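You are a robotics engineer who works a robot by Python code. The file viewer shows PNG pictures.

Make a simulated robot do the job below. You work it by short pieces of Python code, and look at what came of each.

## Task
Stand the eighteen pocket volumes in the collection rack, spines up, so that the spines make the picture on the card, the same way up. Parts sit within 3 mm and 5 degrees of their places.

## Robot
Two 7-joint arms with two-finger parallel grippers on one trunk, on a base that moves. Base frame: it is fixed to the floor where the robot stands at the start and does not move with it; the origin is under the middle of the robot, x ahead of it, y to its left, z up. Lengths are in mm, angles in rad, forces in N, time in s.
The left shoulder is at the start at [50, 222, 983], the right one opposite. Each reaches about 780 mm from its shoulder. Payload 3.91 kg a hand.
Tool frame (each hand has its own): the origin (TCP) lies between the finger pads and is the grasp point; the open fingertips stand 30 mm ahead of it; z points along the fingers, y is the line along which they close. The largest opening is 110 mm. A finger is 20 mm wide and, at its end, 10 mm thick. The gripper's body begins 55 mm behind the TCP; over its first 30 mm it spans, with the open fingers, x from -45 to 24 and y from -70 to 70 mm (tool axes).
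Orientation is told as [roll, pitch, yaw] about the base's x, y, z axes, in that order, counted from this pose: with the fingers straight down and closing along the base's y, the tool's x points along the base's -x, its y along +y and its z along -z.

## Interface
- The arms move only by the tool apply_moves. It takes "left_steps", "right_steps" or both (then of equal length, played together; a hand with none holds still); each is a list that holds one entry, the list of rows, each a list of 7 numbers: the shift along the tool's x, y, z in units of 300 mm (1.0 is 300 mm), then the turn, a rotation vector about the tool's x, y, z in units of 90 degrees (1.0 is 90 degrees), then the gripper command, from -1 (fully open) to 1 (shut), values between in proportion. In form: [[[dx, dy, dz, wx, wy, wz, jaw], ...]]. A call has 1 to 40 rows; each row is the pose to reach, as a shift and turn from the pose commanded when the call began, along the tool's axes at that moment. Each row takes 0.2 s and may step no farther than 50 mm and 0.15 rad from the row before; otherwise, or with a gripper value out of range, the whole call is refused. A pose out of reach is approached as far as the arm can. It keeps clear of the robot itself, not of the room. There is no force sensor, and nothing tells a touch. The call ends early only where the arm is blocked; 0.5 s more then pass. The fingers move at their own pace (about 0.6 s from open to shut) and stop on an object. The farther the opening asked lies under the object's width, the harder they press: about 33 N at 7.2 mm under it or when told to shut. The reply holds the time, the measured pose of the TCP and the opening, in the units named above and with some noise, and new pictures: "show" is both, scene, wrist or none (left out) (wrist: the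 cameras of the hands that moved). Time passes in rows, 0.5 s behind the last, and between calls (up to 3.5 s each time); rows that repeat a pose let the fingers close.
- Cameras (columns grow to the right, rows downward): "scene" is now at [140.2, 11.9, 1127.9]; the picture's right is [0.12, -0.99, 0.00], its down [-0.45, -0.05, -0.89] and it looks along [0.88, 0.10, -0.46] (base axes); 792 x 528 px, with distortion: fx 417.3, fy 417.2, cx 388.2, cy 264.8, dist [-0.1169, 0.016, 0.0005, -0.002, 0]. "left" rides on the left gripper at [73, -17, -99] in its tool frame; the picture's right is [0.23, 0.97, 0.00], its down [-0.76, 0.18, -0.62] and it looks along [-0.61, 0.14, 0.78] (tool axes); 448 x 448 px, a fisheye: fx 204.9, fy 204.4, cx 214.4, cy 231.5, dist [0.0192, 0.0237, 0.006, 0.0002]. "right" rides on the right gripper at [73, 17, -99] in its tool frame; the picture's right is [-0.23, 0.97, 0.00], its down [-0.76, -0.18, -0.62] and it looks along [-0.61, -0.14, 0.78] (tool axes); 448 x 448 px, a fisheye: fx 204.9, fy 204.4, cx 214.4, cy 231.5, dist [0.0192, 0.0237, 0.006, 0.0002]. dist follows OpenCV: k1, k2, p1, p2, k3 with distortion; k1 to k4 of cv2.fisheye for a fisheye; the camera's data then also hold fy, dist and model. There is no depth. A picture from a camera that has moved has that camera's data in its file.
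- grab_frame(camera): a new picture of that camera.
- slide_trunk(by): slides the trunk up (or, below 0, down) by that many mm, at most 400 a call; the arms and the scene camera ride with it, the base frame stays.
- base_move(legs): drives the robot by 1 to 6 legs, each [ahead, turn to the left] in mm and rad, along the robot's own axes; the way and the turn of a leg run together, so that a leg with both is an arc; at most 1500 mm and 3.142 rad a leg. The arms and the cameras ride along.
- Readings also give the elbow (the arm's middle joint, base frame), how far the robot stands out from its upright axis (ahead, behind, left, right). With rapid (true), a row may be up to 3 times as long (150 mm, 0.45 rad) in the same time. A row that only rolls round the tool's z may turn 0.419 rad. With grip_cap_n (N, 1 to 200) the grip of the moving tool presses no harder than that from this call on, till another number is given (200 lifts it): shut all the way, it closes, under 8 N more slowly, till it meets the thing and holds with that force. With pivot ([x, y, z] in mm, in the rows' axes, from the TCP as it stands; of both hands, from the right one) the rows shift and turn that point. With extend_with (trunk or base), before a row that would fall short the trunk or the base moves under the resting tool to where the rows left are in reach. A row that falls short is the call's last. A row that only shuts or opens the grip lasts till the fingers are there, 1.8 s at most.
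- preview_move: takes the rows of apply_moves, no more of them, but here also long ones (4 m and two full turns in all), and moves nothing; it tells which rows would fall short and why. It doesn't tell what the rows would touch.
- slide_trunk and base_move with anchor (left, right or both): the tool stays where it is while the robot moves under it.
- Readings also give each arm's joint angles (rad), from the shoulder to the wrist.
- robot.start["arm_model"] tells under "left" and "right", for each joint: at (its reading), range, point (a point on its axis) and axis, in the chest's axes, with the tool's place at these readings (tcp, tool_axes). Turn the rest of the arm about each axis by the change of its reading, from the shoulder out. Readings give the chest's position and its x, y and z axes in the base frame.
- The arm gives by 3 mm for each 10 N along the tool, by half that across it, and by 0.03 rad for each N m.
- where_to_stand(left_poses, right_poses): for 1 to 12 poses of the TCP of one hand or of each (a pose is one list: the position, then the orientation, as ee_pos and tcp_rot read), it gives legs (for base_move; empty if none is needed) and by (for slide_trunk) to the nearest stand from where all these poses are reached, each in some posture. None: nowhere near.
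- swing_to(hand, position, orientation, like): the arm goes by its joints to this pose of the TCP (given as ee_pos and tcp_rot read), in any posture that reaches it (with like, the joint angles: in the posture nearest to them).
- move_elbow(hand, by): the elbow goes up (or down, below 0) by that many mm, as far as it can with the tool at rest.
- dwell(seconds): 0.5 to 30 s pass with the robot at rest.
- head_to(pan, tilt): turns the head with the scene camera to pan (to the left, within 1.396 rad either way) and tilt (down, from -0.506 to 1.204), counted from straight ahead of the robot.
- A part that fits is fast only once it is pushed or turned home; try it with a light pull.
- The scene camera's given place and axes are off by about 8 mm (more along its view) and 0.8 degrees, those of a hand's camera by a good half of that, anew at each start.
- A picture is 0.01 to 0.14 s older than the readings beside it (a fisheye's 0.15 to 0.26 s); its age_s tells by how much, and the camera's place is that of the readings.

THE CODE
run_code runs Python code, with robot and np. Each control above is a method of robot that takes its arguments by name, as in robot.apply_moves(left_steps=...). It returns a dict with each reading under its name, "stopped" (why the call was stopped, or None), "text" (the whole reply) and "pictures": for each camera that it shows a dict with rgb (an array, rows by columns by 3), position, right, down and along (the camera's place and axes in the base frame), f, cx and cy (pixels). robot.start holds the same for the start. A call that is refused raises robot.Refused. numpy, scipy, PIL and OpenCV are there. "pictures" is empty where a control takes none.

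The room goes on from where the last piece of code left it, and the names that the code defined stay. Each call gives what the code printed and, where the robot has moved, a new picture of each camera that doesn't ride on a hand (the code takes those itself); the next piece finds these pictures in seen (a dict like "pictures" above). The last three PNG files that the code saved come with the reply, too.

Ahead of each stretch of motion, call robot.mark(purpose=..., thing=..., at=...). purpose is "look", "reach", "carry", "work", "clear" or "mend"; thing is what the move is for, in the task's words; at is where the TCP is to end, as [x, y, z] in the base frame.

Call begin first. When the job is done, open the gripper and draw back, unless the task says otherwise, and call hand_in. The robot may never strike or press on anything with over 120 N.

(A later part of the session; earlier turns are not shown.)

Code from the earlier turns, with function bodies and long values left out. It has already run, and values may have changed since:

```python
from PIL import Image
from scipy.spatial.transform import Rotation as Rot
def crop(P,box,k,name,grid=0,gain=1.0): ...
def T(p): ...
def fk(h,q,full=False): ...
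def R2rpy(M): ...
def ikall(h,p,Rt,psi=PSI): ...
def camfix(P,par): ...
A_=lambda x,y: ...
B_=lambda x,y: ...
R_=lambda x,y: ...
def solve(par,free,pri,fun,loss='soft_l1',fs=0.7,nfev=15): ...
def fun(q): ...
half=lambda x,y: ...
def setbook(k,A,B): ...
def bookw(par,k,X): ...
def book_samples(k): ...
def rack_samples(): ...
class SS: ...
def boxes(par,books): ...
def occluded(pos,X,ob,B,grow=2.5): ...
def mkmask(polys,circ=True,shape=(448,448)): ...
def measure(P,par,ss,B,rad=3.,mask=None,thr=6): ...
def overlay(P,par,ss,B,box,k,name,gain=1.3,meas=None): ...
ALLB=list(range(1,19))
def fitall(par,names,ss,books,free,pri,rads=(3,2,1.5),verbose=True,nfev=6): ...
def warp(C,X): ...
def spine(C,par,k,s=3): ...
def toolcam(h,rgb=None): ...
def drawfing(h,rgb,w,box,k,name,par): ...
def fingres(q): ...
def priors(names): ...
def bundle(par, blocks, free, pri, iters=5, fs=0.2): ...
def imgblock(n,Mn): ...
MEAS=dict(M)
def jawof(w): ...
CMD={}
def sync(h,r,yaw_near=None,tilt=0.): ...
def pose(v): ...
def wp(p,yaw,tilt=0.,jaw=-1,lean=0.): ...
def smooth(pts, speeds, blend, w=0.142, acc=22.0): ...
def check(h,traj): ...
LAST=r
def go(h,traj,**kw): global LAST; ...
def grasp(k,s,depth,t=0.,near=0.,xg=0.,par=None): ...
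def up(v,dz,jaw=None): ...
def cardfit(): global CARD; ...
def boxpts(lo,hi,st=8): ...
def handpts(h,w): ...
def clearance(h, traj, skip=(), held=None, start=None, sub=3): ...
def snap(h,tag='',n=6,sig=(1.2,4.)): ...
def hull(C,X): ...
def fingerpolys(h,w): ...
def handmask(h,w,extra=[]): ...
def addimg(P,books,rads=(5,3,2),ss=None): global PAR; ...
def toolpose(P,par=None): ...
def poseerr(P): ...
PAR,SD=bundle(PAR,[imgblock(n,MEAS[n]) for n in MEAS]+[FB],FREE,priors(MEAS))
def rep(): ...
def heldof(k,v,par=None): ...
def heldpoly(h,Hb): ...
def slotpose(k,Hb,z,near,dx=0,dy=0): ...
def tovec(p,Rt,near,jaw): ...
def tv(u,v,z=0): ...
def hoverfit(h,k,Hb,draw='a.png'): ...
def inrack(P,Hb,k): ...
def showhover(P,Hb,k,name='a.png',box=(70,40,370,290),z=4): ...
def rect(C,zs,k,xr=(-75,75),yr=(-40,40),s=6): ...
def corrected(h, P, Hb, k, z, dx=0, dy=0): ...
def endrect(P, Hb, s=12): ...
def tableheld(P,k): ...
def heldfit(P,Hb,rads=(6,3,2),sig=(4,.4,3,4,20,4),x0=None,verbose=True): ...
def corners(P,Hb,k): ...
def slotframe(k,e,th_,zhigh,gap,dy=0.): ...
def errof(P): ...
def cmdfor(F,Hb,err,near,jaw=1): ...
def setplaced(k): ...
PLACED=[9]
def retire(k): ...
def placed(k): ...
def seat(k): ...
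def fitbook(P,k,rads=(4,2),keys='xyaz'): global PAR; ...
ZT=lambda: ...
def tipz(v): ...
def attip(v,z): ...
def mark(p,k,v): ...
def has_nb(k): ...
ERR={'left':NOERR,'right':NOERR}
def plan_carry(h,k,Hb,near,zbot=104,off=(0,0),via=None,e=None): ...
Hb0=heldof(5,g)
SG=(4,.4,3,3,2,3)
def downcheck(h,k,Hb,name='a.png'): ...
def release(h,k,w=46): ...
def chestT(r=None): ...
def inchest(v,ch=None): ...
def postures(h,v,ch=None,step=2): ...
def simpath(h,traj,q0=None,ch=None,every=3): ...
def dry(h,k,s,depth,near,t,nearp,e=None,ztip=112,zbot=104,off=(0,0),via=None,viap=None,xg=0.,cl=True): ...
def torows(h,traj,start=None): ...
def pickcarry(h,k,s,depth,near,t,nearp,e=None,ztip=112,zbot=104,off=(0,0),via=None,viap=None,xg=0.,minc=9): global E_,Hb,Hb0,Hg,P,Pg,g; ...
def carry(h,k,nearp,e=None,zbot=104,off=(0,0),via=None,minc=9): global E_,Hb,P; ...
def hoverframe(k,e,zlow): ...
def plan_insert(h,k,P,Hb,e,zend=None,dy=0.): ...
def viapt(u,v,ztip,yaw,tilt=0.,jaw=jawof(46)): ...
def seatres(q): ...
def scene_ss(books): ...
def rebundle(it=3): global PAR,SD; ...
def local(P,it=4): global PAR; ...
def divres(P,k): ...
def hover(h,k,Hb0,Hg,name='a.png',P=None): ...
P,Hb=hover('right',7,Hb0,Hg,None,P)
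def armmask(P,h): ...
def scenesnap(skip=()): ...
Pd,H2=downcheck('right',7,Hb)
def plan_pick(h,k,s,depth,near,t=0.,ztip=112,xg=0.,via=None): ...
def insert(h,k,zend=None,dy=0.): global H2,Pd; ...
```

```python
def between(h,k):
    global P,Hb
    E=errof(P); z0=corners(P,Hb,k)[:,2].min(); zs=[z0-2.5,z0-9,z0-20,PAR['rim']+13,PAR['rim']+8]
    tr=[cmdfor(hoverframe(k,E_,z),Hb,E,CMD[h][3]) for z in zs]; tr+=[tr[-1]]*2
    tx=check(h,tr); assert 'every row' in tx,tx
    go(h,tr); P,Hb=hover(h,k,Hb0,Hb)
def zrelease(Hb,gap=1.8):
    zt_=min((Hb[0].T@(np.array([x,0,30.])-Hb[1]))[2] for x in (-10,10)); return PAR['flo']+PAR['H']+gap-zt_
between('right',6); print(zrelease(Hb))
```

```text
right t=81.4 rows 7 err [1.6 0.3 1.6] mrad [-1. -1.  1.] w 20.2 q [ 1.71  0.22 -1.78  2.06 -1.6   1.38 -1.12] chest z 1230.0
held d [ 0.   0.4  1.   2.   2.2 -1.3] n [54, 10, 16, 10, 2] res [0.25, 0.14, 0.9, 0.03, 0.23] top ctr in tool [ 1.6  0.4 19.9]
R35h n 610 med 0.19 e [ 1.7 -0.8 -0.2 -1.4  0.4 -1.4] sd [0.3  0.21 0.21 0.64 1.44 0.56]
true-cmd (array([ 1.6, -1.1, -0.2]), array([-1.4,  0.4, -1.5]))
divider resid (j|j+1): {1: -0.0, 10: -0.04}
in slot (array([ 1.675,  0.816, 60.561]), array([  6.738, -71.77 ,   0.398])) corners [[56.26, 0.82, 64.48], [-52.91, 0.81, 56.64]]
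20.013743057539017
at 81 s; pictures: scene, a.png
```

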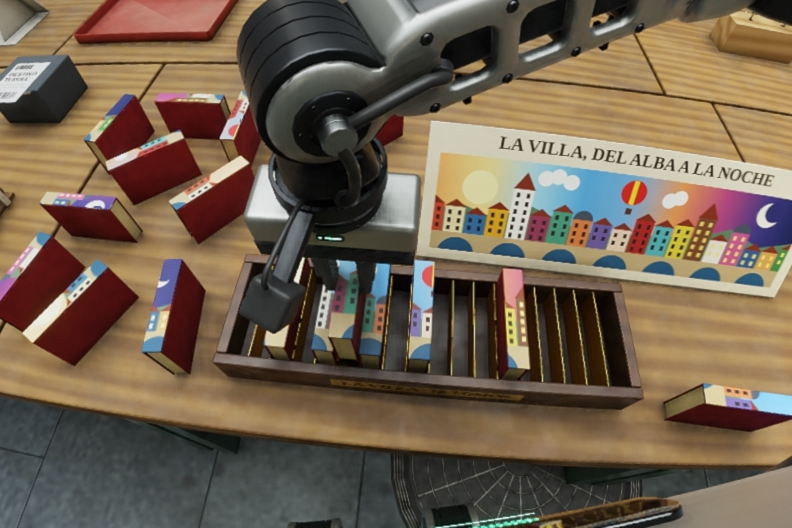

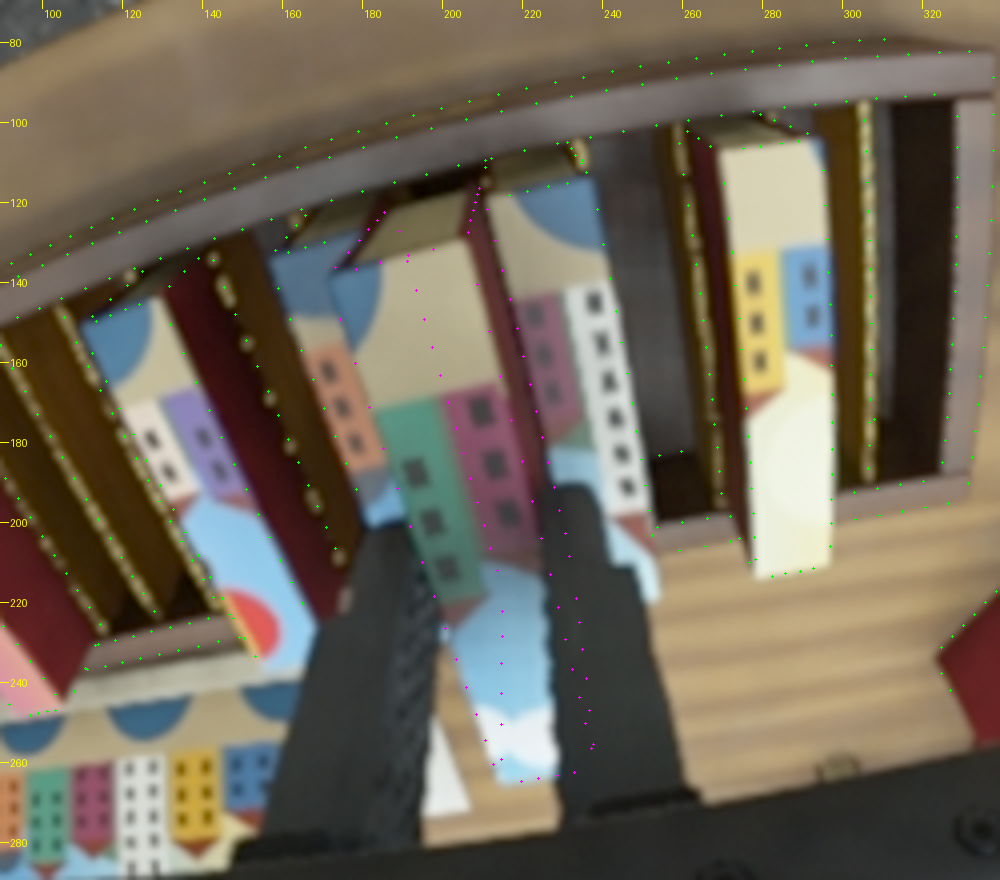

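```python
YOFF={'right':0.1,'left':0.}
def hover(h,k,Hb0,Hg,name='a.png',P=None):
    P=P or snap(h,'h'); d=Hb0[0].T@(Hg[1]-Hb0[1]); Hp=(Hb0[0],Hb0[1]+Hb0[0]@[d[0],0,d[2]]+[0,YOFF[h],0])
    Hb=heldfit(P,Hp,sig=(2,.05,2,.5,20,1.)); others=[j for j in ALLB if j!=k]
    P['mask']=handmask(h,20,[heldpoly(h,Hb)]); addimg(P,others,ss=scene_ss(others)); local(P,2)
    MEAS[P['name']]=measure(P,PAR,scene_ss(others),boxes(PAR,others),1.5); local(P,3); print('true-cmd',poseerr(P)); divres(P,k)
    print('in slot',inrack(P,Hb,k),'corners',corners(P,Hb,k).tolist())
    if name: showhover(P,Hb,k,name,(90,70,340,290),4)
    return P,Hb
P,Hb=hover('right',6,Hb0,Hb,None,P)
print({k:seat(k) for k in PLACED},zrelease(Hb))
insert('right',6,zrelease(Hb))
```

```text
held d [ 0.2  0.  -0.7  0.   2.1 -0.2] n [54, 10, 16, 10, 3] res [0.34, 0.12, 1.3, 0.07, 0.71] top ctr in tool [ 1.5  0.1 20.6]
R35h n 610 med 0.19 e [ 1.7 -0.8 -0.2 -1.4  0.4 -1.4] sd [0.3  0.21 0.21 0.63 1.43 0.56]
true-cmd (array([ 1.6, -1.1, -0.2]), array([-1.4,  0.4, -1.5]))
divider resid (j|j+1): {1: -0.0, 10: -0.04}
in slot (array([ 1.835,  0.433, 59.917]), array([  4.753, -71.851,   1.429])) corners [[56.41, 0.5, 63.85], [-52.75, 0.36, 55.99]]
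{9: (array([0.85, 0.54, 8.08]), -2.4), 5: (array([ 1.17, -0.35,  8.14]), 1.0), 13: (array([-0.35, -0.11,  7.98]), 0.0), 7: (array([0.84, 0.55, 8.11]), -1.1), 3: (array([ 0.13, -0.44,  8.13]), -0.4)} 19.362672462237583
right t=83.6 rows 9 err [ 0.9  1.4 -0.6] mrad [ 0. -4. -3.] w 20.2 q [ 1.62  0.22 -1.86  1.99 -1.65  1.3  -1.18] chest z 1231.5
R36d n 472 med 0.2 e [ 0.2 -1.1 -0.7  4.3 -4.9 -3.4] sd [0.27 0.18 0.19 0.64 1.58 0.67]
held d [  0.5  -0.   -1.3  -0.5 -21.9   0.9] n [54, 10, 13, 0, 2] res [0.2, 0.1, 2.04, None, 0.48] top ctr in tool [ 1.2  0.1 21.9]
true-cmd (array([ 0.6, -0.9, -0.3]), array([ 4.3, -4.9, -3.4])) corners [[56.26, 0.6, 19.47], [-53.14, 0.73, 16.42]]
at 84 s; pictures: scene, a.png
```

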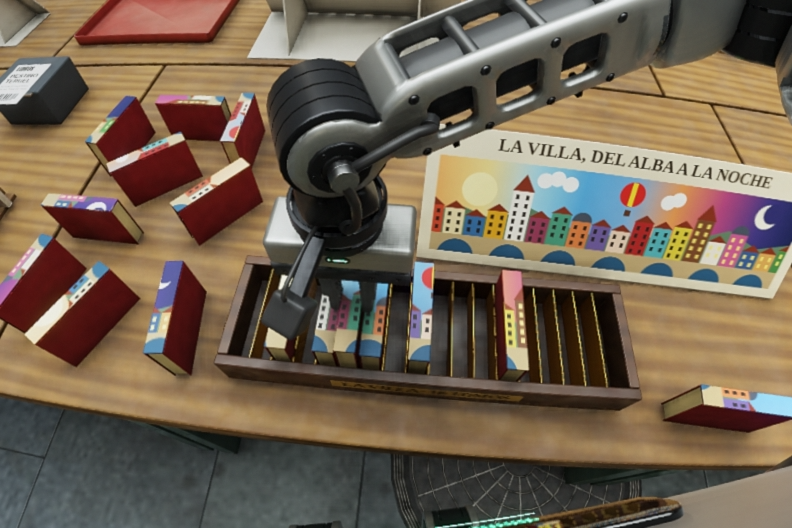

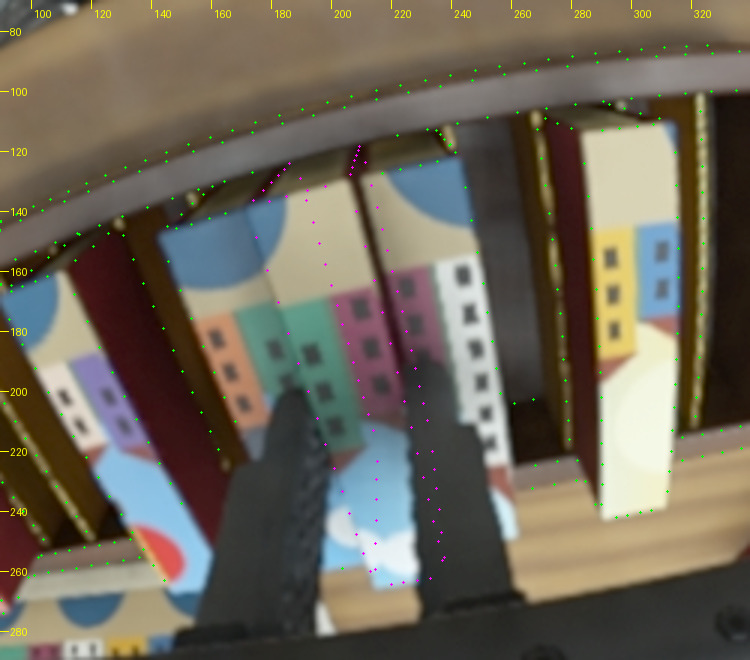

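```python
release('right',6,34)
c,Rc=chestT(); pk=attip(wp(c+Rc@[335,-320,0],PAR['ra']+np.radians(-70),0,jawof(46)),185)
a=attip(CMD['right'],150)
tr=smooth([CMD['right'],a,pk],[40,48],[(45,90)])
print(len(tr),check('right',tr),clearance('right',tr))
mark('clear',6,pk); r=go('right',tr)
Sx=scenesnap(); print({k:seat(k) for k in PLACED})
g=grasp(1,-1,24,near=2.5); pre=attip(g,150)
postures('left',pre)
crop(Sx,(200,220,660,420),3,'a.png')
```

```text
right t=84.2 rows 1 err [ 0.7  0.7 -0.4] mrad [ 0. -4. -1.] w 34.3 q [ 1.62  0.22 -1.86  1.99 -1.65  1.3  -1.17] chest z 1231.5
12 every row is in reach [(('hand', 5), (6.7, 0.3)), (('hand', 7), (6.7, 0.3)), (('hand', 6), (8.6, 0.3)), (('hand', 3), (31.8, 0.3))]
right t=87.1 rows 12 err [-1.  -1.1 -1.2] mrad [5. 5. 4.] w 46.4 q [ 1.88  1.4  -1.79  2.18 -1.47  1.61 -0.94] chest z 1231.7
S37 n 1227 med 0.17 e [ 0.   0.2 -0.3 -0.2 -0.1 -0.1] sd [0.26 0.26 0.2  0.45 0.58 0.26]
{9: (array([0.91, 0.51, 8.1 ]), -2.0), 5: (array([ 1.22, -0.4 ,  8.14]), 1.0), 13: (array([-0.28, -0.1 ,  8.  ]), 0.5), 7: (array([0.91, 0.69, 8.27]), -0.6), 3: (array([ 0.23, -0.52,  8.13]), -0.4), 6: (array([-0.2 , -0.16,  8.1 ]), 0.1)}
  psi -120 [ 1.16  0.53 -0.95  1.51 -1.97  1.92 -0.08] mar 0.08 elbow [297. 360. -94.]
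  psi -110 [ 1.28  0.59 -1.15  1.51 -1.83  1.81 -0.04] mar 0.20 elbow [299. 374. -65.]
  psi -100 [ 1.42  0.63 -1.36  1.51 -1.7   1.69 -0.02] mar 0.32 elbow [300. 382. -33.]
  psi  -90 [ 1.57  0.64 -1.57  1.51 -1.57  1.57 -0.01] mar 0.44 elbow [300. 385.  -1.]
  psi  -80 [ 1.71  0.63 -1.79  1.51 -1.45  1.45 -0.02] mar 0.56 elbow [300. 382.  31.]
  psi  -70 [ 1.85  0.59 -1.99  1.51 -1.32  1.33 -0.04] mar 0.57 elbow [299. 373.  63.]
  psi  -60 [ 1.97  0.53 -2.19  1.51 -1.18  1.21 -0.08] mar 0.38 elbow [298. 360.  92.]
  psi  -49 [ 2.07  0.46 -2.37  1.51 -1.03  1.1  -0.14] mar 0.20 elbow [296. 341. 119.]
at 87 s; pictures: scene, a.png
```

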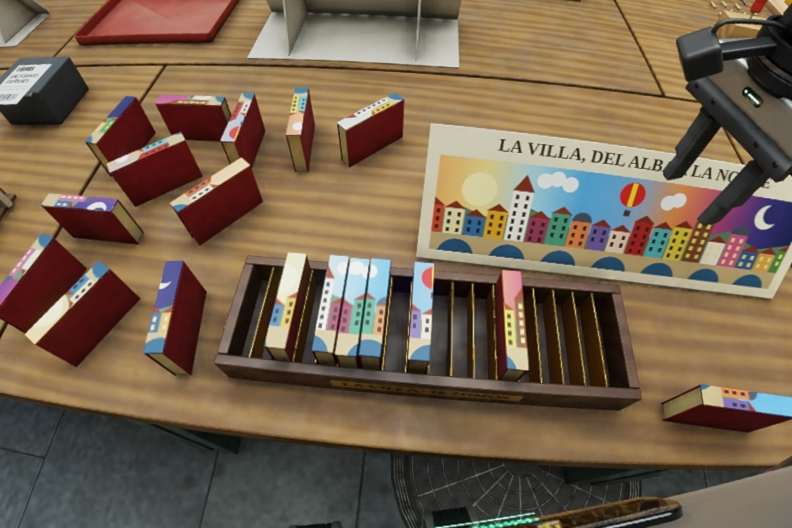

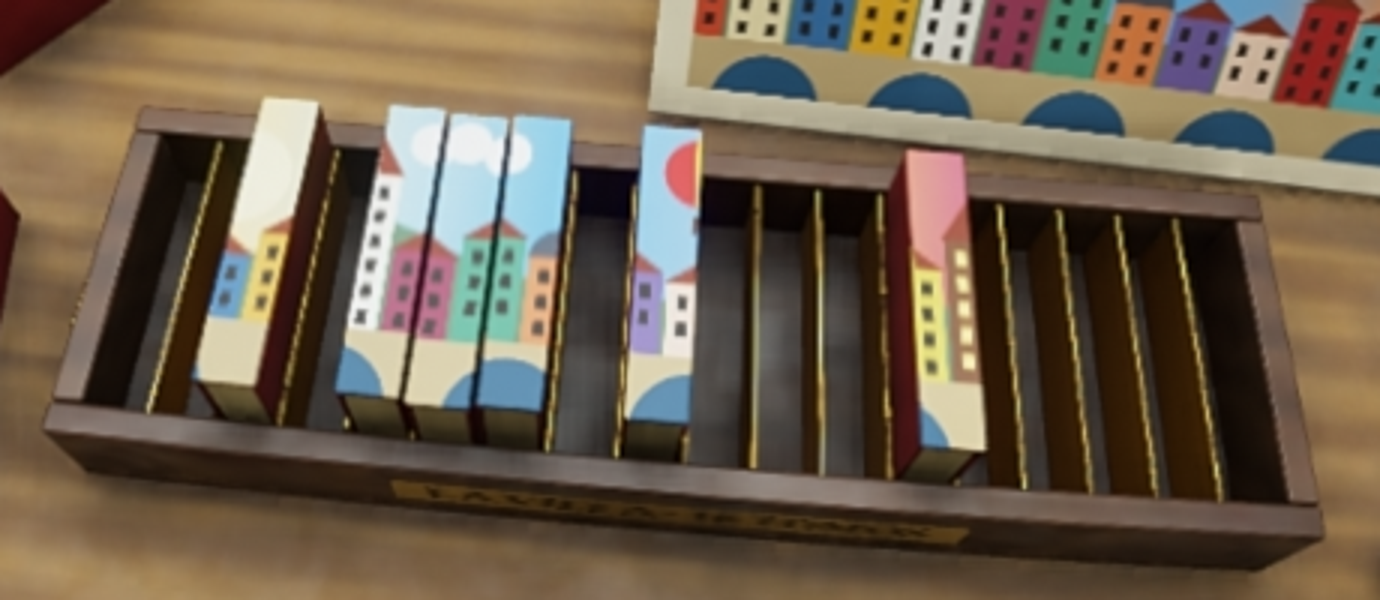

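```python
pre=attip(g,185)
Q,mar,el=ikall('left',*inchest(pre)); like=np.array([1.75,.63,-1.79,1.5,-1.42,1.5,0]); qe=Q[np.linalg.norm(Q-like,axis=1).argmin()]; print(qe)
q0=np.array(LAST['left_joint angles']); c,Rc=chestT()
for t in np.linspace(0,1,9):
    p,Rt,pts,_=fk('left',q0+(qe-q0)*t,True); print(round(t,2),T(c+Rc@p).round(),(Rc@Rt[:,2]).round(2),T(c+Rc@pts[3]).round())
mark('reach',1,g)
try:
    r=robot.swing_to(hand='left',position=list(map(float,pre[:3])),orientation=list(map(float,R2rpy(pose(pre)[1]))),like=list(map(float,qe)))
    LAST=r; print(r['text']); CMD['left']=pre.copy(); CMD['left'][6]=-1; print(pre)
except robot.Refused as ex: print('refused',ex)
```

```text
[ 1.783  0.629 -1.777  1.508 -1.394  1.503 -0.026]
0.0 [ 583.  343. 1375.] [ 0. -0. -1.] [ 347.  453. 1440.]
0.12 [ 573.  426. 1351.] [ 0.15 -0.14 -0.98] [ 303.  487. 1389.]
0.25 [ 575.  483. 1298.] [ 0.25 -0.28 -0.93] [ 287.  513. 1327.]
0.38 [ 600.  503. 1230.] [ 0.29 -0.41 -0.86] [ 302.  531. 1266.]
0.5 [ 647.  482. 1167.] [ 0.27 -0.51 -0.82] [ 344.  538. 1219.]
0.62 [ 701.  430. 1121.] [ 0.18 -0.55 -0.82] [ 404.  533. 1195.]
0.75 [ 748.  364. 1093.] [ 0.07 -0.49 -0.87] [ 470.  515. 1199.]
0.88 [ 782.  309. 1077.] [-0.   -0.3  -0.95] [ 529.  485. 1230.]
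1.0 [ 810.  283. 1075.] [-0.  0. -1.] [ 571.  444. 1281.]
clock: 91.9
left_ee_pos: [769.0, 380.8, 1075.2]
left_tcp_rot: [0.003, -0.002, 2.581]
left_gripper_width: 110.0
left_joint angles: [1.801, 0.625, -1.801, 1.503, -1.375, 1.494, -0.03]
left_elbow: [514.5, 511.0, 1284.6]
right_ee_pos: [766.2, -144.5, 1073.7]
right_tcp_rot: [-0.002, 0.005, -1.095]
right_gripper_width: 46.4
right_joint angles: [1.873, 1.393, -1.773, 2.185, -1.468, 1.618, -0.941]
right_elbow: [622.2, -393.4, 1249.0]
trunk travel left (down, up): [-473.0, 9.0]
robot x, y, heading: [349.6, 56.3, 0.318]
stands out: [587.0, 293.0, 449.0, 576.0]
chest position: [349.0, 55.5, 1231.3]
chest axes: [[0.9498, 0.3127, 0.0001], [-0.3127, 0.9498, 0.0001], [-0.0001, -0.0001, 1.0]]
head pan, tilt: [-0.099, 1.0]
[ 769.147  380.781 1074.8      2.578   -0.       0.       0.164]
at 92 s; pictures: scene
```

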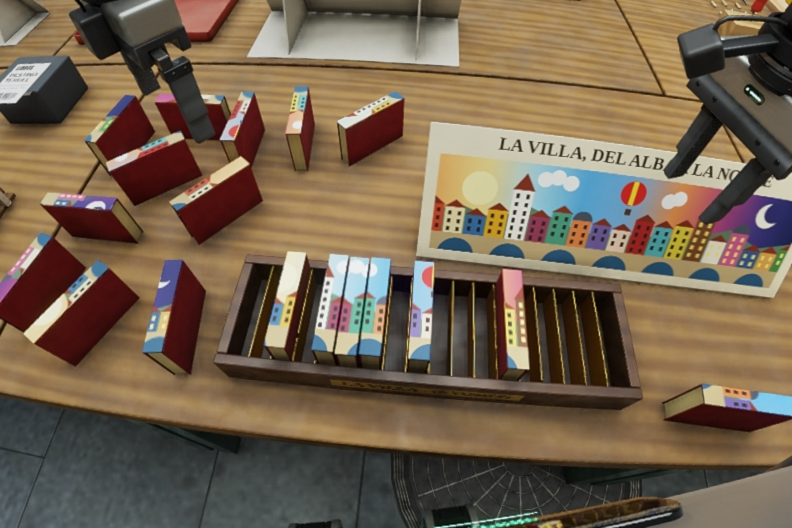

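```python
P=snap('left',sig=(1.5,5)); P['mask']=handmask('left',110); addimg(P,ALLB,ss=scene_ss(ALLB)); rebundle(); rep(); print(poseerr(P))
g=grasp(1,-1,24,near=2.5); c=CMD['left'].copy()
tr=smooth([c,attip(g,100),g],[45,34],[None]); tr+=[g.copy(),up(g,0,1)]
print(len(tr),check('left',tr),clearance('left',tr,skip=(1,)))
r=go('left',tr)
Hb0=heldof(1,g); Pg=snap('left','g'); Hg=heldfit(Pg,Hb0,sig=SG); Hx=heldfit(Pg,Hb0,sig=(4,2,3,20,20,20))
Pg['mask']=handmask('left',20,[heldpoly('left',Hg)]); others=[j for j in ALLB if j!=1]; addimg(Pg,others,ss=scene_ss(others)); print(poseerr(Pg)); showhover(Pg,Hg,1,'a.png',(90,70,340,290),4)
```

```text
L38 n 609 med 0.17 e [-1.4 -0.8 -1.4 -5.7  2.9 -5.7] sd [0.47 0.33 0.21 1.05 1.69 0.53]
zt=859.43(0.8) rx=650.52(0.3) ry=76.18(0.3) ra=0.1227(0.0) ha=210.47(0.3) hb=56.68(0.1) wall=10.02(0.1) rim=48.82(0.1) hd=45.54(0.2) pitch=23.35(0.0) flo=8.19(0.2) L=109.37(0.2) T=20.70(0.1) H=74.11(0.1) scene_m0=1.64(0.6) scene_m1=3.22(0.7) scene_m2=8.91(0.9) scene_m3=-16.02(0.7) scene_m4=6.28(1.0) scene_m5=2.31(1.0) left_m0=-4.68(0.3) left_m1=1.53(0.4) left_m2=3.99(0.9) left_m3=1.74(1.4) left_m4=-5.17(1.3) left_m5=2.69(1.2) right_m0=3.29(0.3) right_m1=-3.40(0.4) right_m2=-1.68(0.7) right_m3=-3.39(1.0) right_m4=-8.35(1.0) right_m5=0.58(1.1) f_w=-0.56(0.2) f_o=1.29(0.3) f_z=-0.21(0.5)
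(array([-1.4, -0.8, -1.1]), array([-5.4,  2.9, -5.5]))
7 every row is in reach [(('hand', 10), (48.8, 6.0)), (('hand', 11), (64.1, 6.0)), (('hand', 17), (74.0, 5.0)), (('hand', 0), (76.7, 6.0))]
left t=93.8 rows 7 err [ 0.3 -0.5 -2.2] mrad [ 0. -4.  3.] w 20.6 q [ 1.55  0.59 -1.88  1.45 -1.55  1.24 -0.02] chest z 1231.4
held d [-0.8 -0.3  2.4  2.4 -0.1 -2.6] n [44, 10, 16, 4, 0] res [0.29, 0.06, 0.21, 1.42, None] top ctr in tool [-0.8  0.3  3.6]
held d [ -1.   -0.3   2.1   7.2  11.7 -10. ] n [44, 10, 16, 4, 0] res [0.14, 0.08, 0.09, 0.32, None] top ctr in tool [-0.9  0.4  3.9]
L39g n 190 med 0.18 e [-0.6 -1.3 -2.2  0.2 -2.8  4. ] sd [0.28 0.25 0.2  1.34 1.82 0.93]
(array([-0.4, -1.5, -2.4]), array([ 0.2, -2.8,  4. ]))
at 94 s; pictures: scene, a.png
```

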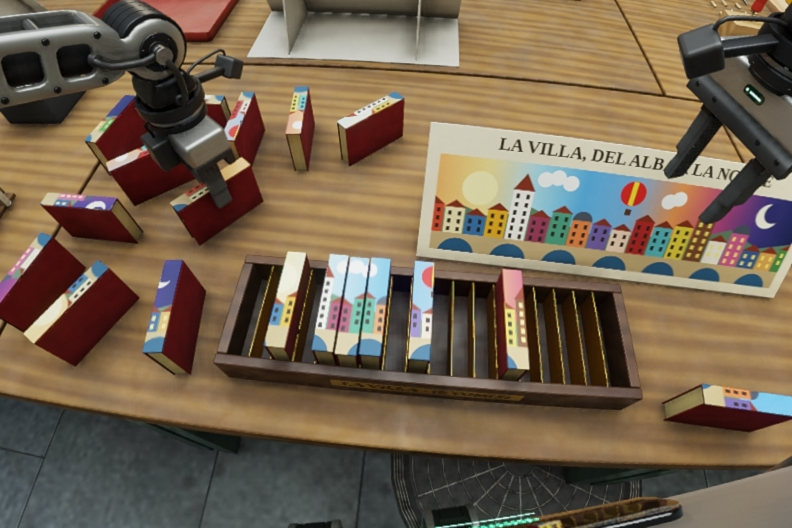

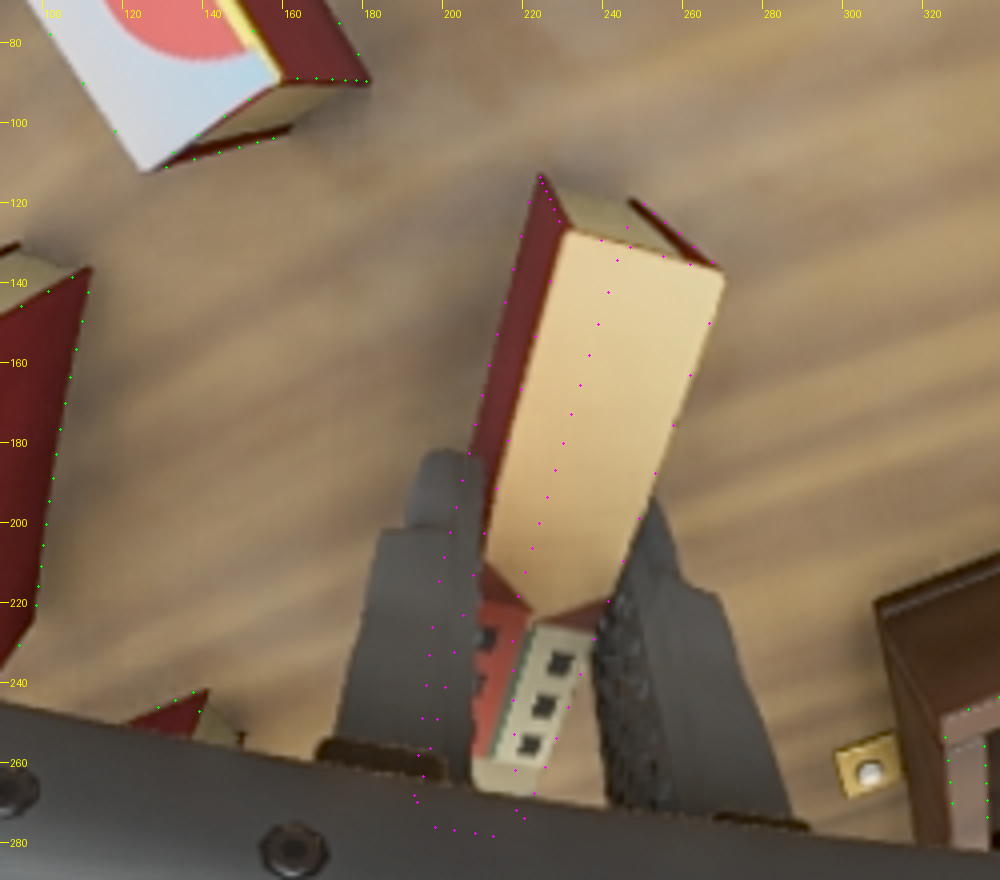

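```python
Hb0L=Hb0
carry('left',1,3.2,None,104)
Hx=heldfit(P,Hb,sig=(4,2,3,20,20,20)); print('free fit',corners(P,Hx,1))
Sx=scenesnap((1,))
cz=corners(P,Hb,1)[:,2]
Image.fromarray(np.hstack([rect(camfix(P,PAR),PAR['hd'],1),rect(camfix(P,PAR),cz[0],1),rect(camfix(Sx,PAR),PAR['hd'],1),rect(camfix(Sx,PAR),cz[1],1)])).save('b.png')
```

```text
left t=96.3 rows 12 err [ 0.5 -1.6 -1.4] mrad [ 0. -1. -0.] w 20.5 q [ 1.73  0.65 -1.92  2.12 -1.53  1.31  1.24] chest z 1235.5
held d [ 0.1 -0.   1.4  0.   6.4 -0.4] n [44, 10, 16, 10, 0] res [0.47, 0.06, 0.11, 0.12, None] top ctr in tool [-0.6  0.   2.2]
L40h n 463 med 0.16 e [-0.7 -1.2 -1.5 -0.4  0.8  4.2] sd [0.38 0.21 0.22 0.7  2.16 0.65]
true-cmd (array([-0.6, -1.6, -1.4]), array([-0.4,  0.6,  4.3]))
divider resid (j|j+1): {}
in slot (array([-2.63 , -1.534, 60.785]), array([-0.43 , 77.045,  3.892])) corners [[51.89, -1.32, 56.58], [-57.15, -1.75, 64.99]]
held d [-0.1 -0.2 -1.3  6.4  0.9 -8.8] n [44, 10, 16, 10, 0] res [0.13, 0.1, 0.05, 0.03, None] top ctr in tool [-0.7  0.3  3.4]
free fit [[ 51.59  -1.61  55.29]
 [-57.45  -1.07  63.81]]
S41 n 785 med 0.16 e [ 0.   0.2 -0.2 -0.2 -0.2 -0.1] sd [0.3  0.31 0.22 0.55 0.7  0.33]
at 96 s; pictures: scene, a.png, b.png
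```

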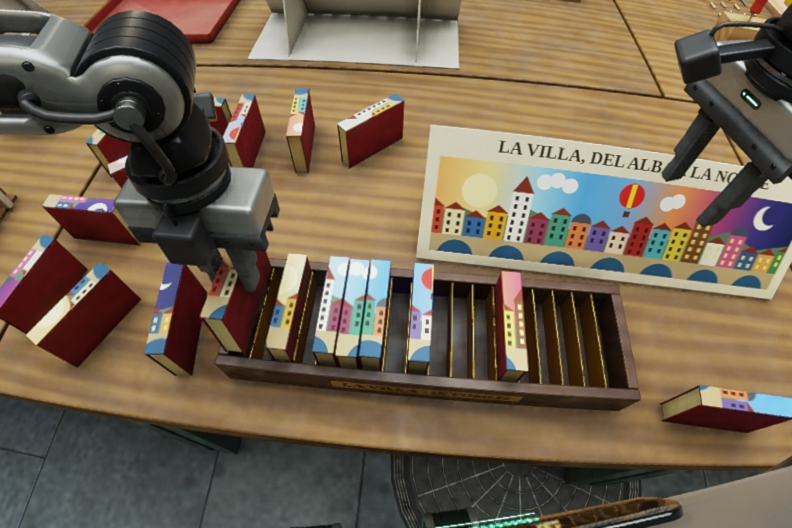

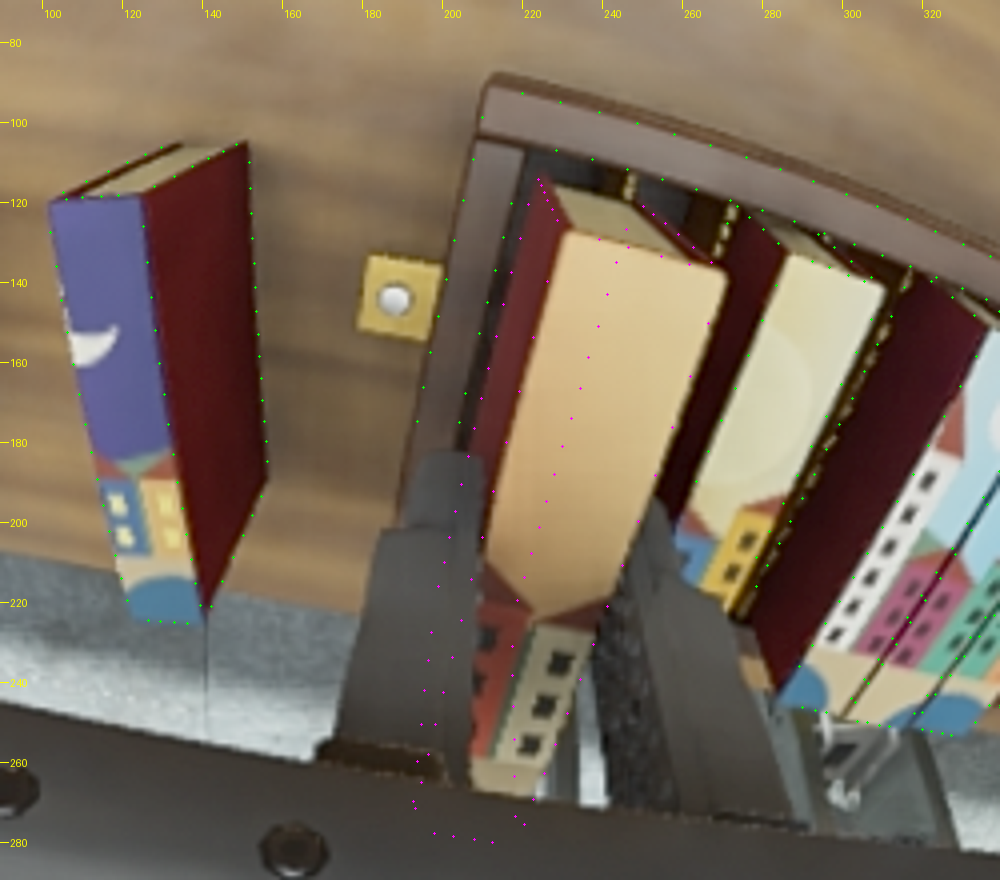

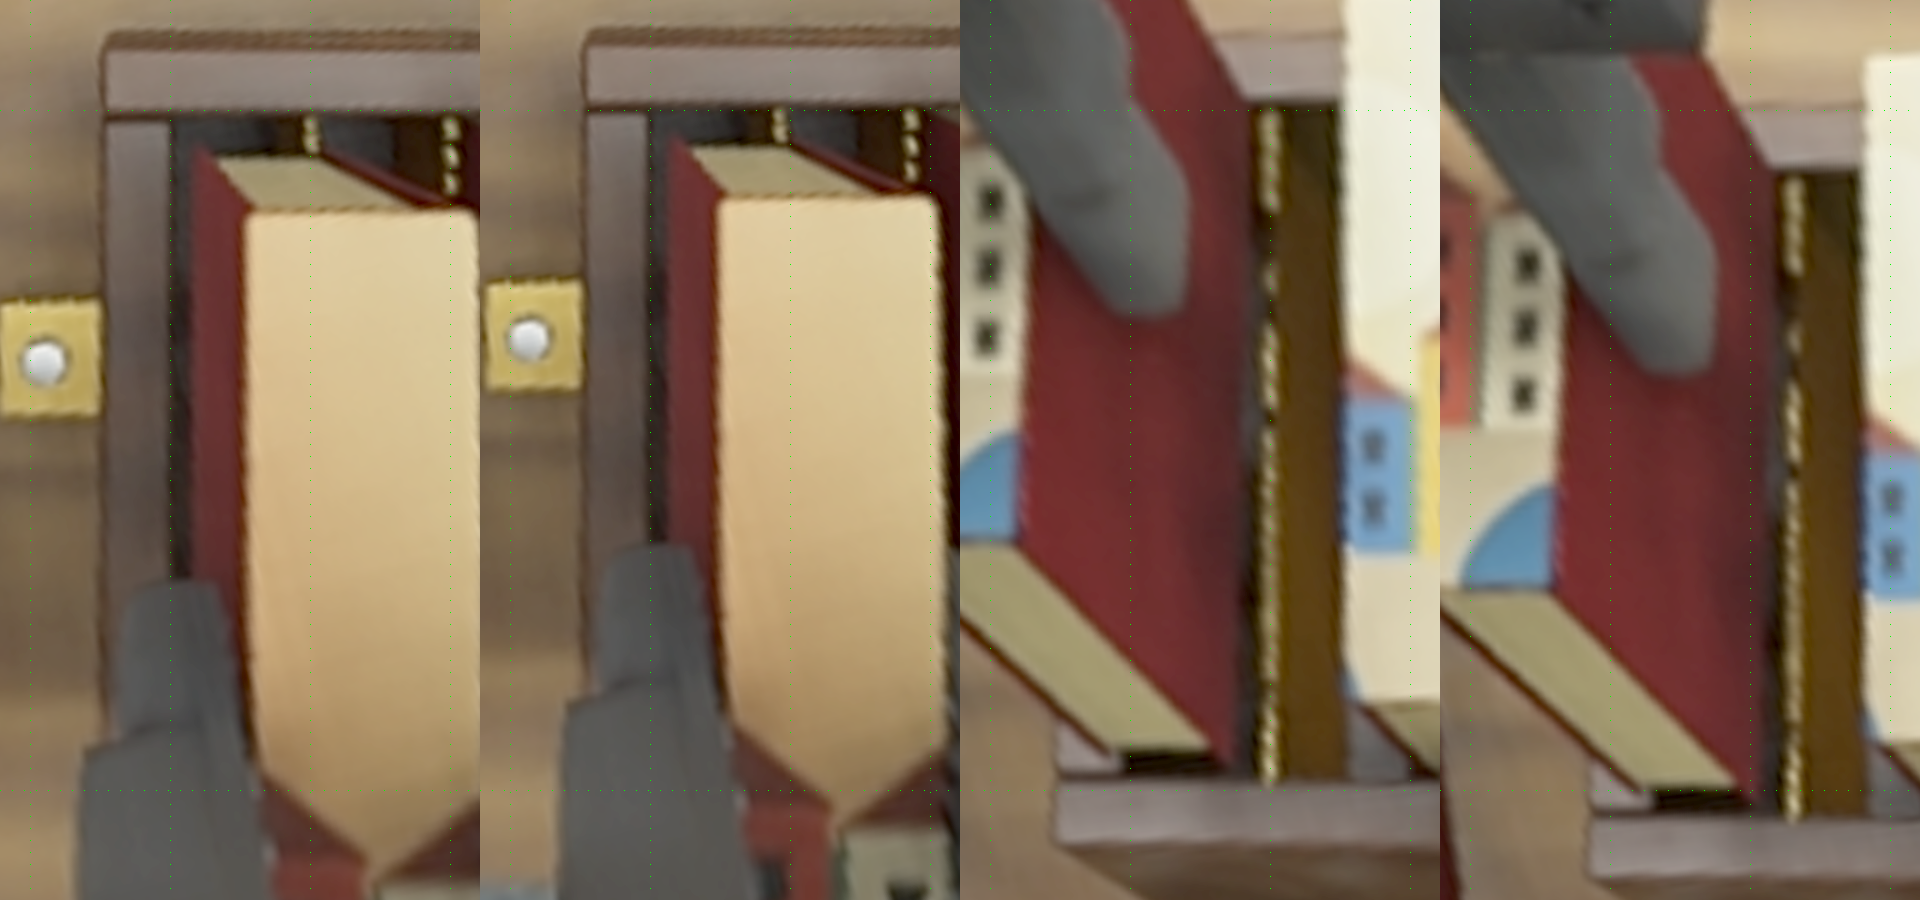

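```python
def blendH(A,B,w=.5):
    dR=Rot.from_matrix(A[0].T@B[0]).as_rotvec(); return A[0]@Rot.from_rotvec(dR*w).as_matrix(),A[1]*(1-w)+B[1]*w
Hb=blendH(Hb,Hx); print(corners(P,Hb,1))
insert('left',1,dy=0.3)
```

```text
[[ 51.75  -1.48  55.94]
 [-57.29  -1.42  64.42]]
left t=98.6 rows 10 err [ 0.6 -0.1  0.9] mrad [-2.  4. -2.] w 20.5 q [ 1.62  0.65 -2.    2.14 -1.76  1.21  1.32] chest z 1235.5
L42d n 253 med 0.16 e [-0.4 -1.6  0.6 -0.1  2.   1.5] sd [0.33 0.21 0.19 0.99 2.44 0.9 ]
held d [-0.8 -0.3 -0.3 -0.9 47.2 -4.6] n [45, 10, 16, 8, 0] res [0.32, 0.13, 0.1, 0.41, None] top ctr in tool [-1.   0.5  3.1]
true-cmd (array([-0.5, -1.7,  0.7]), array([-0.1,  2. ,  1.5])) corners [[50.81, -0.54, 7.04], [-58.43, 0.28, 12.33]]
at 99 s; pictures: scene, a.png
```

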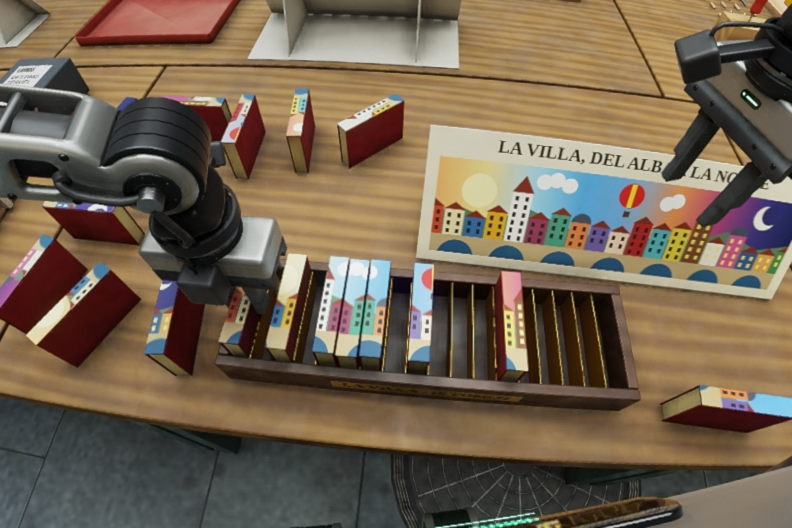

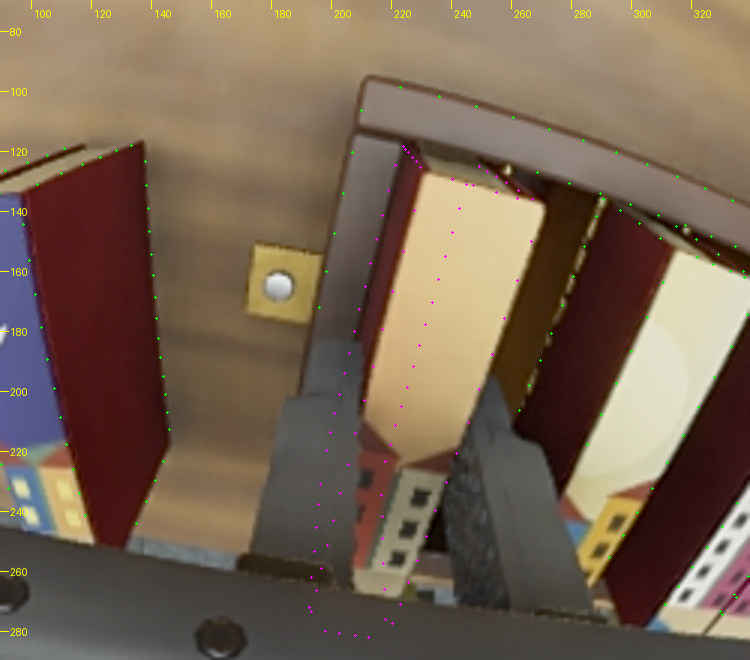

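```python
release('left',1,34)
# the left fingers hold a book a little skewed as its camera sees it: keep that as a fixed offset
HOFF={'right':(0.1,np.zeros(3)),'left':(0.15,np.array([3e-3,0,4e-3]))}
def prior_held(h,Hb0,Hg):
    d=Hb0[0].T@(Hg[1]-Hb0[1]); p=Hb0[1]+Hb0[0]@[d[0],0,d[2]]; c=p+Hb0[0]@[0,0,64.]
    Rn=Rot.from_rotvec(HOFF[h][1]).as_matrix()@Hb0[0]; return Rn,c+[0,HOFF[h][0],0]-Rn@[0,0,64.]
def hover(h,k,Hb0,Hg,name='a.png',P=None):
    P=P or snap(h,'h'); Hp=prior_held(h,Hb0,Hg)
    Hb=heldfit(P,Hp,sig=(2,.05,2,.5,20,1.)); others=[j for j in ALLB if j!=k]
    P['mask']=handmask(h,20,[heldpoly(h,Hb)]); addimg(P,others,ss=scene_ss(others)); local(P,2)
    MEAS[P['name']]=measure(P,PAR,scene_ss(others),boxes(PAR,others),1.5); local(P,3); print('true-cmd',poseerr(P)); divres(P,k)
    print('in slot',inrack(P,Hb,k),'corners',corners(P,Hb,k).tolist())
    if name: showhover(P,Hb,k,name,(90,70,340,290),4)
    return P,Hb
def downcheck(h,k,Hb,name='a.png'):
    Pd=snap(h,'d'); Pd['mask']=handmask(h,20,[heldpoly(h,Hb)]); o=[j for j in ALLB if j!=k]; addimg(Pd,o,ss=scene_ss(o)); MEAS.pop(Pd['name'])
    H2=heldfit(Pd,Hb,sig=(2,.2,3,1,2,1)); print('true-cmd',poseerr(Pd),'corners',corners(Pd,H2,k).tolist())
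    if name: showhover(Pd,H2,k,name,(90,70,340,290),3)
    return Pd,H2
ERR['left']=(np.array([-.5,-1.4,-1.]),np.eye(3)); ERR['right']=(np.array([.8,-.9,0.]),np.eye(3))
g,tr=dry('left',2,1,11,2.8,0,.1,None,115,104)
pickcarry('left',2,1,11,2.8,0,.1,None,115,104,minc=4.5)
```

```text
left t=99.2 rows 1 err [ 0.4 -0.1  0.9] mrad [-2.  4. -2.] w 33.6 q [ 1.62  0.65 -2.    2.14 -1.76  1.21  1.32] chest z 1235.5
2 s 1 t 0 e -1 rows 11 25 | every row is in reach (pick row 6 of 20)
    [(('hand', 1), (5.0, 0.3)), (('hand', 3), (11.1, 1.3)), (('hand', 0), (11.6, 0.3))] [(('book', 1), (9.1, 23.0)), (('book', 3), (10.1, 25.0)), (('book', 17), (31.8, 7.0))]
left t=101.9 rows 11 err [1.5 0.3 1.1] mrad [-2. -0. -1.] w 20.3 q [ 1.69  1.31 -2.04  2.09 -1.72  1.24  0.16] chest z 1235.5
held d [ 1.   0.   1.9 -2.6 -0.3  0.1] n [52, 10, 16, 6, 0] res [0.38, 0.22, 0.74, 1.67, None] top ctr in tool [-1.   0.  17.1]
left t=107.0 rows 25 err [-0.5 -1.4  0.1] mrad [0. 5. 3.] w 20.3 q [ 1.82  0.64 -1.82  2.26 -1.54  1.36 -1.74] chest z 1233.6
held d [  0.1  -0.   -0.5  -0.1 -10.9  -0.1] n [52, 10, 16, 10, 0] res [0.23, 0.04, 0.8, 0.17, None] top ctr in tool [-1.   0.2 17.6]
L44h n 456 med 0.17 e [-0.5 -1.7 -0.2 -0.7  2.3  1.2] sd [0.45 0.29 0.24 0.8  1.96 0.68]
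true-cmd (array([-0.8, -1.7, -0.4]), array([-0.8,  2.3,  1.2]))
divider resid (j|j+1): {}
in slot (array([ 1.887, -0.356, 94.31 ]), array([ -3.392, -78.552,  -2.978])) corners [[56.4, -0.51, 98.6], [-52.63, -0.2, 90.02]]
at 107 s; pictures: scene, a.png
```

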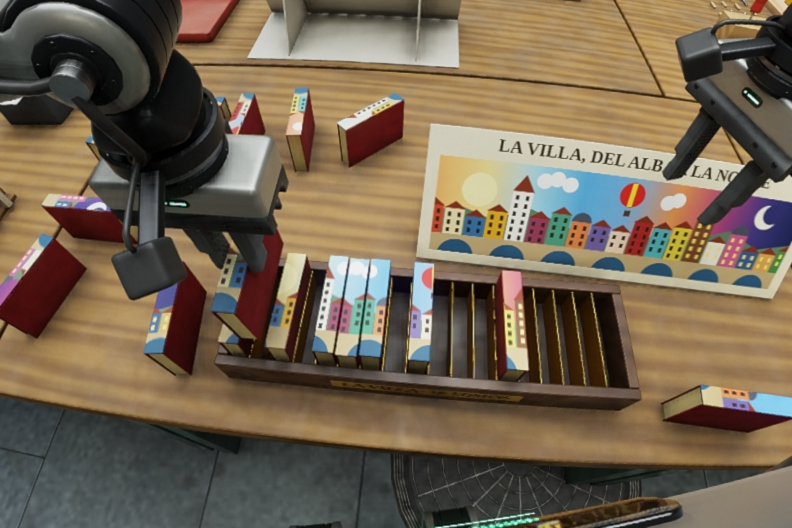

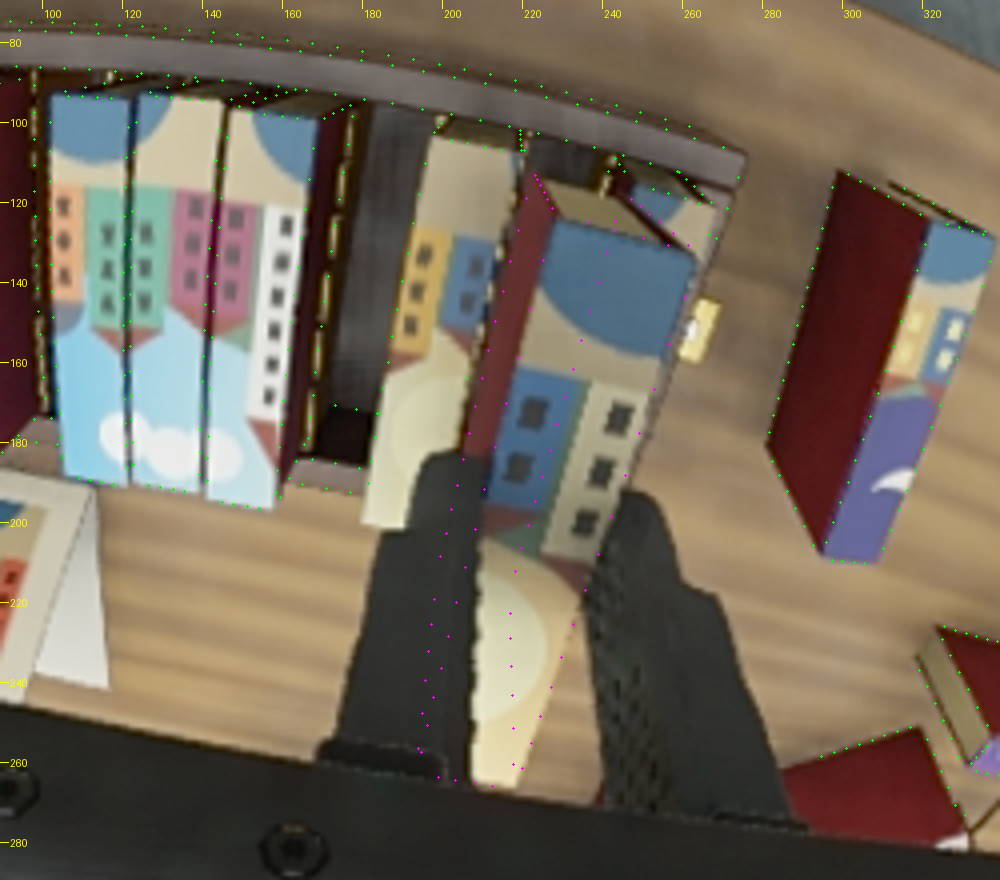

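```python
between('left',2); print(zrelease(Hb))
```

```text
left t=108.6 rows 7 err [-0.6 -0.2 -1. ] mrad [-2. -4.  2.] w 20.3 q [ 1.74  0.62 -1.87  2.25 -1.66  1.32 -1.71] chest z 1233.6
held d [-0.1  0.   0.1 -0.  -2.8 -0.1] n [52, 10, 8, 10, 0] res [0.18, 0.19, 1.97, 0.04, None] top ctr in tool [-1.8  0.2 17.5]
L45h n 405 med 0.16 e [-0.5 -1.6 -1.1 -3.8 -2.7  1.3] sd [0.38 0.24 0.23 0.76 1.98 0.7 ]
true-cmd (array([-0.3, -1.8, -1. ]), array([-3.8, -2.7,  1.2]))
divider resid (j|j+1): {}
in slot (array([ 2.458, -0.487, 60.252]), array([ -3.533, -66.478,   0.151])) corners [[57.02, -0.47, 63.88], [-52.11, -0.5, 56.62]]
22.53702899725559
at 109 s; pictures: scene, a.png
```

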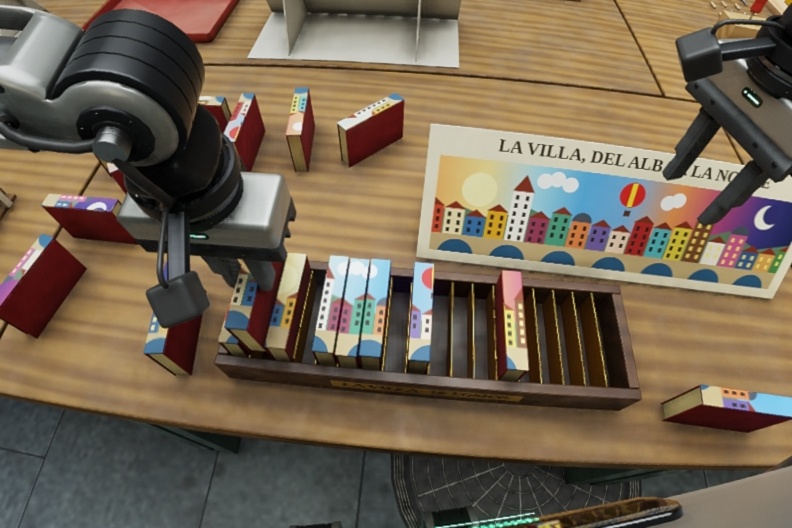

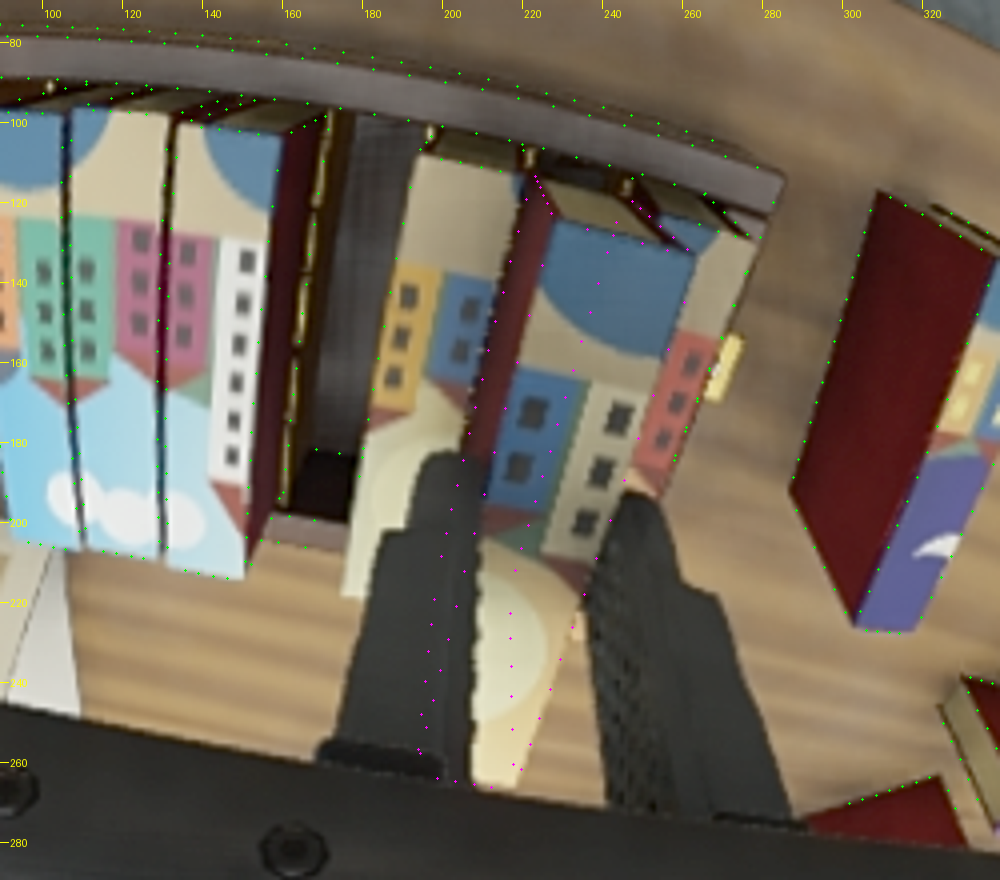

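```python
insert('left',2,zrelease(Hb))
```

```text
left t=110.9 rows 9 err [ 0.3 -0.7  0.4] mrad [3. 0. 0.] w 20.3 q [ 1.68  0.58 -1.95  2.15 -1.67  1.26 -1.76] chest z 1234.9
L46d n 302 med 0.17 e [-0.2 -1.9 -2.   1.3  0.9 -1.3] sd [0.33 0.23 0.2  0.86 2.13 0.81]
held d [ 0.2  0.1 -1.4 -0.1 -0.  -0. ] n [52, 10, 16, 0, 0] res [0.43, 0.1, 0.17, None, None] top ctr in tool [-1.9  0.3 18.8]
true-cmd (array([-0.3, -1.9, -2.1]), array([ 1.3,  0.9, -1.3])) corners [[54.63, 0.34, 19.96], [-54.74, 0.62, 20.28]]
at 111 s; pictures: scene, a.png
```

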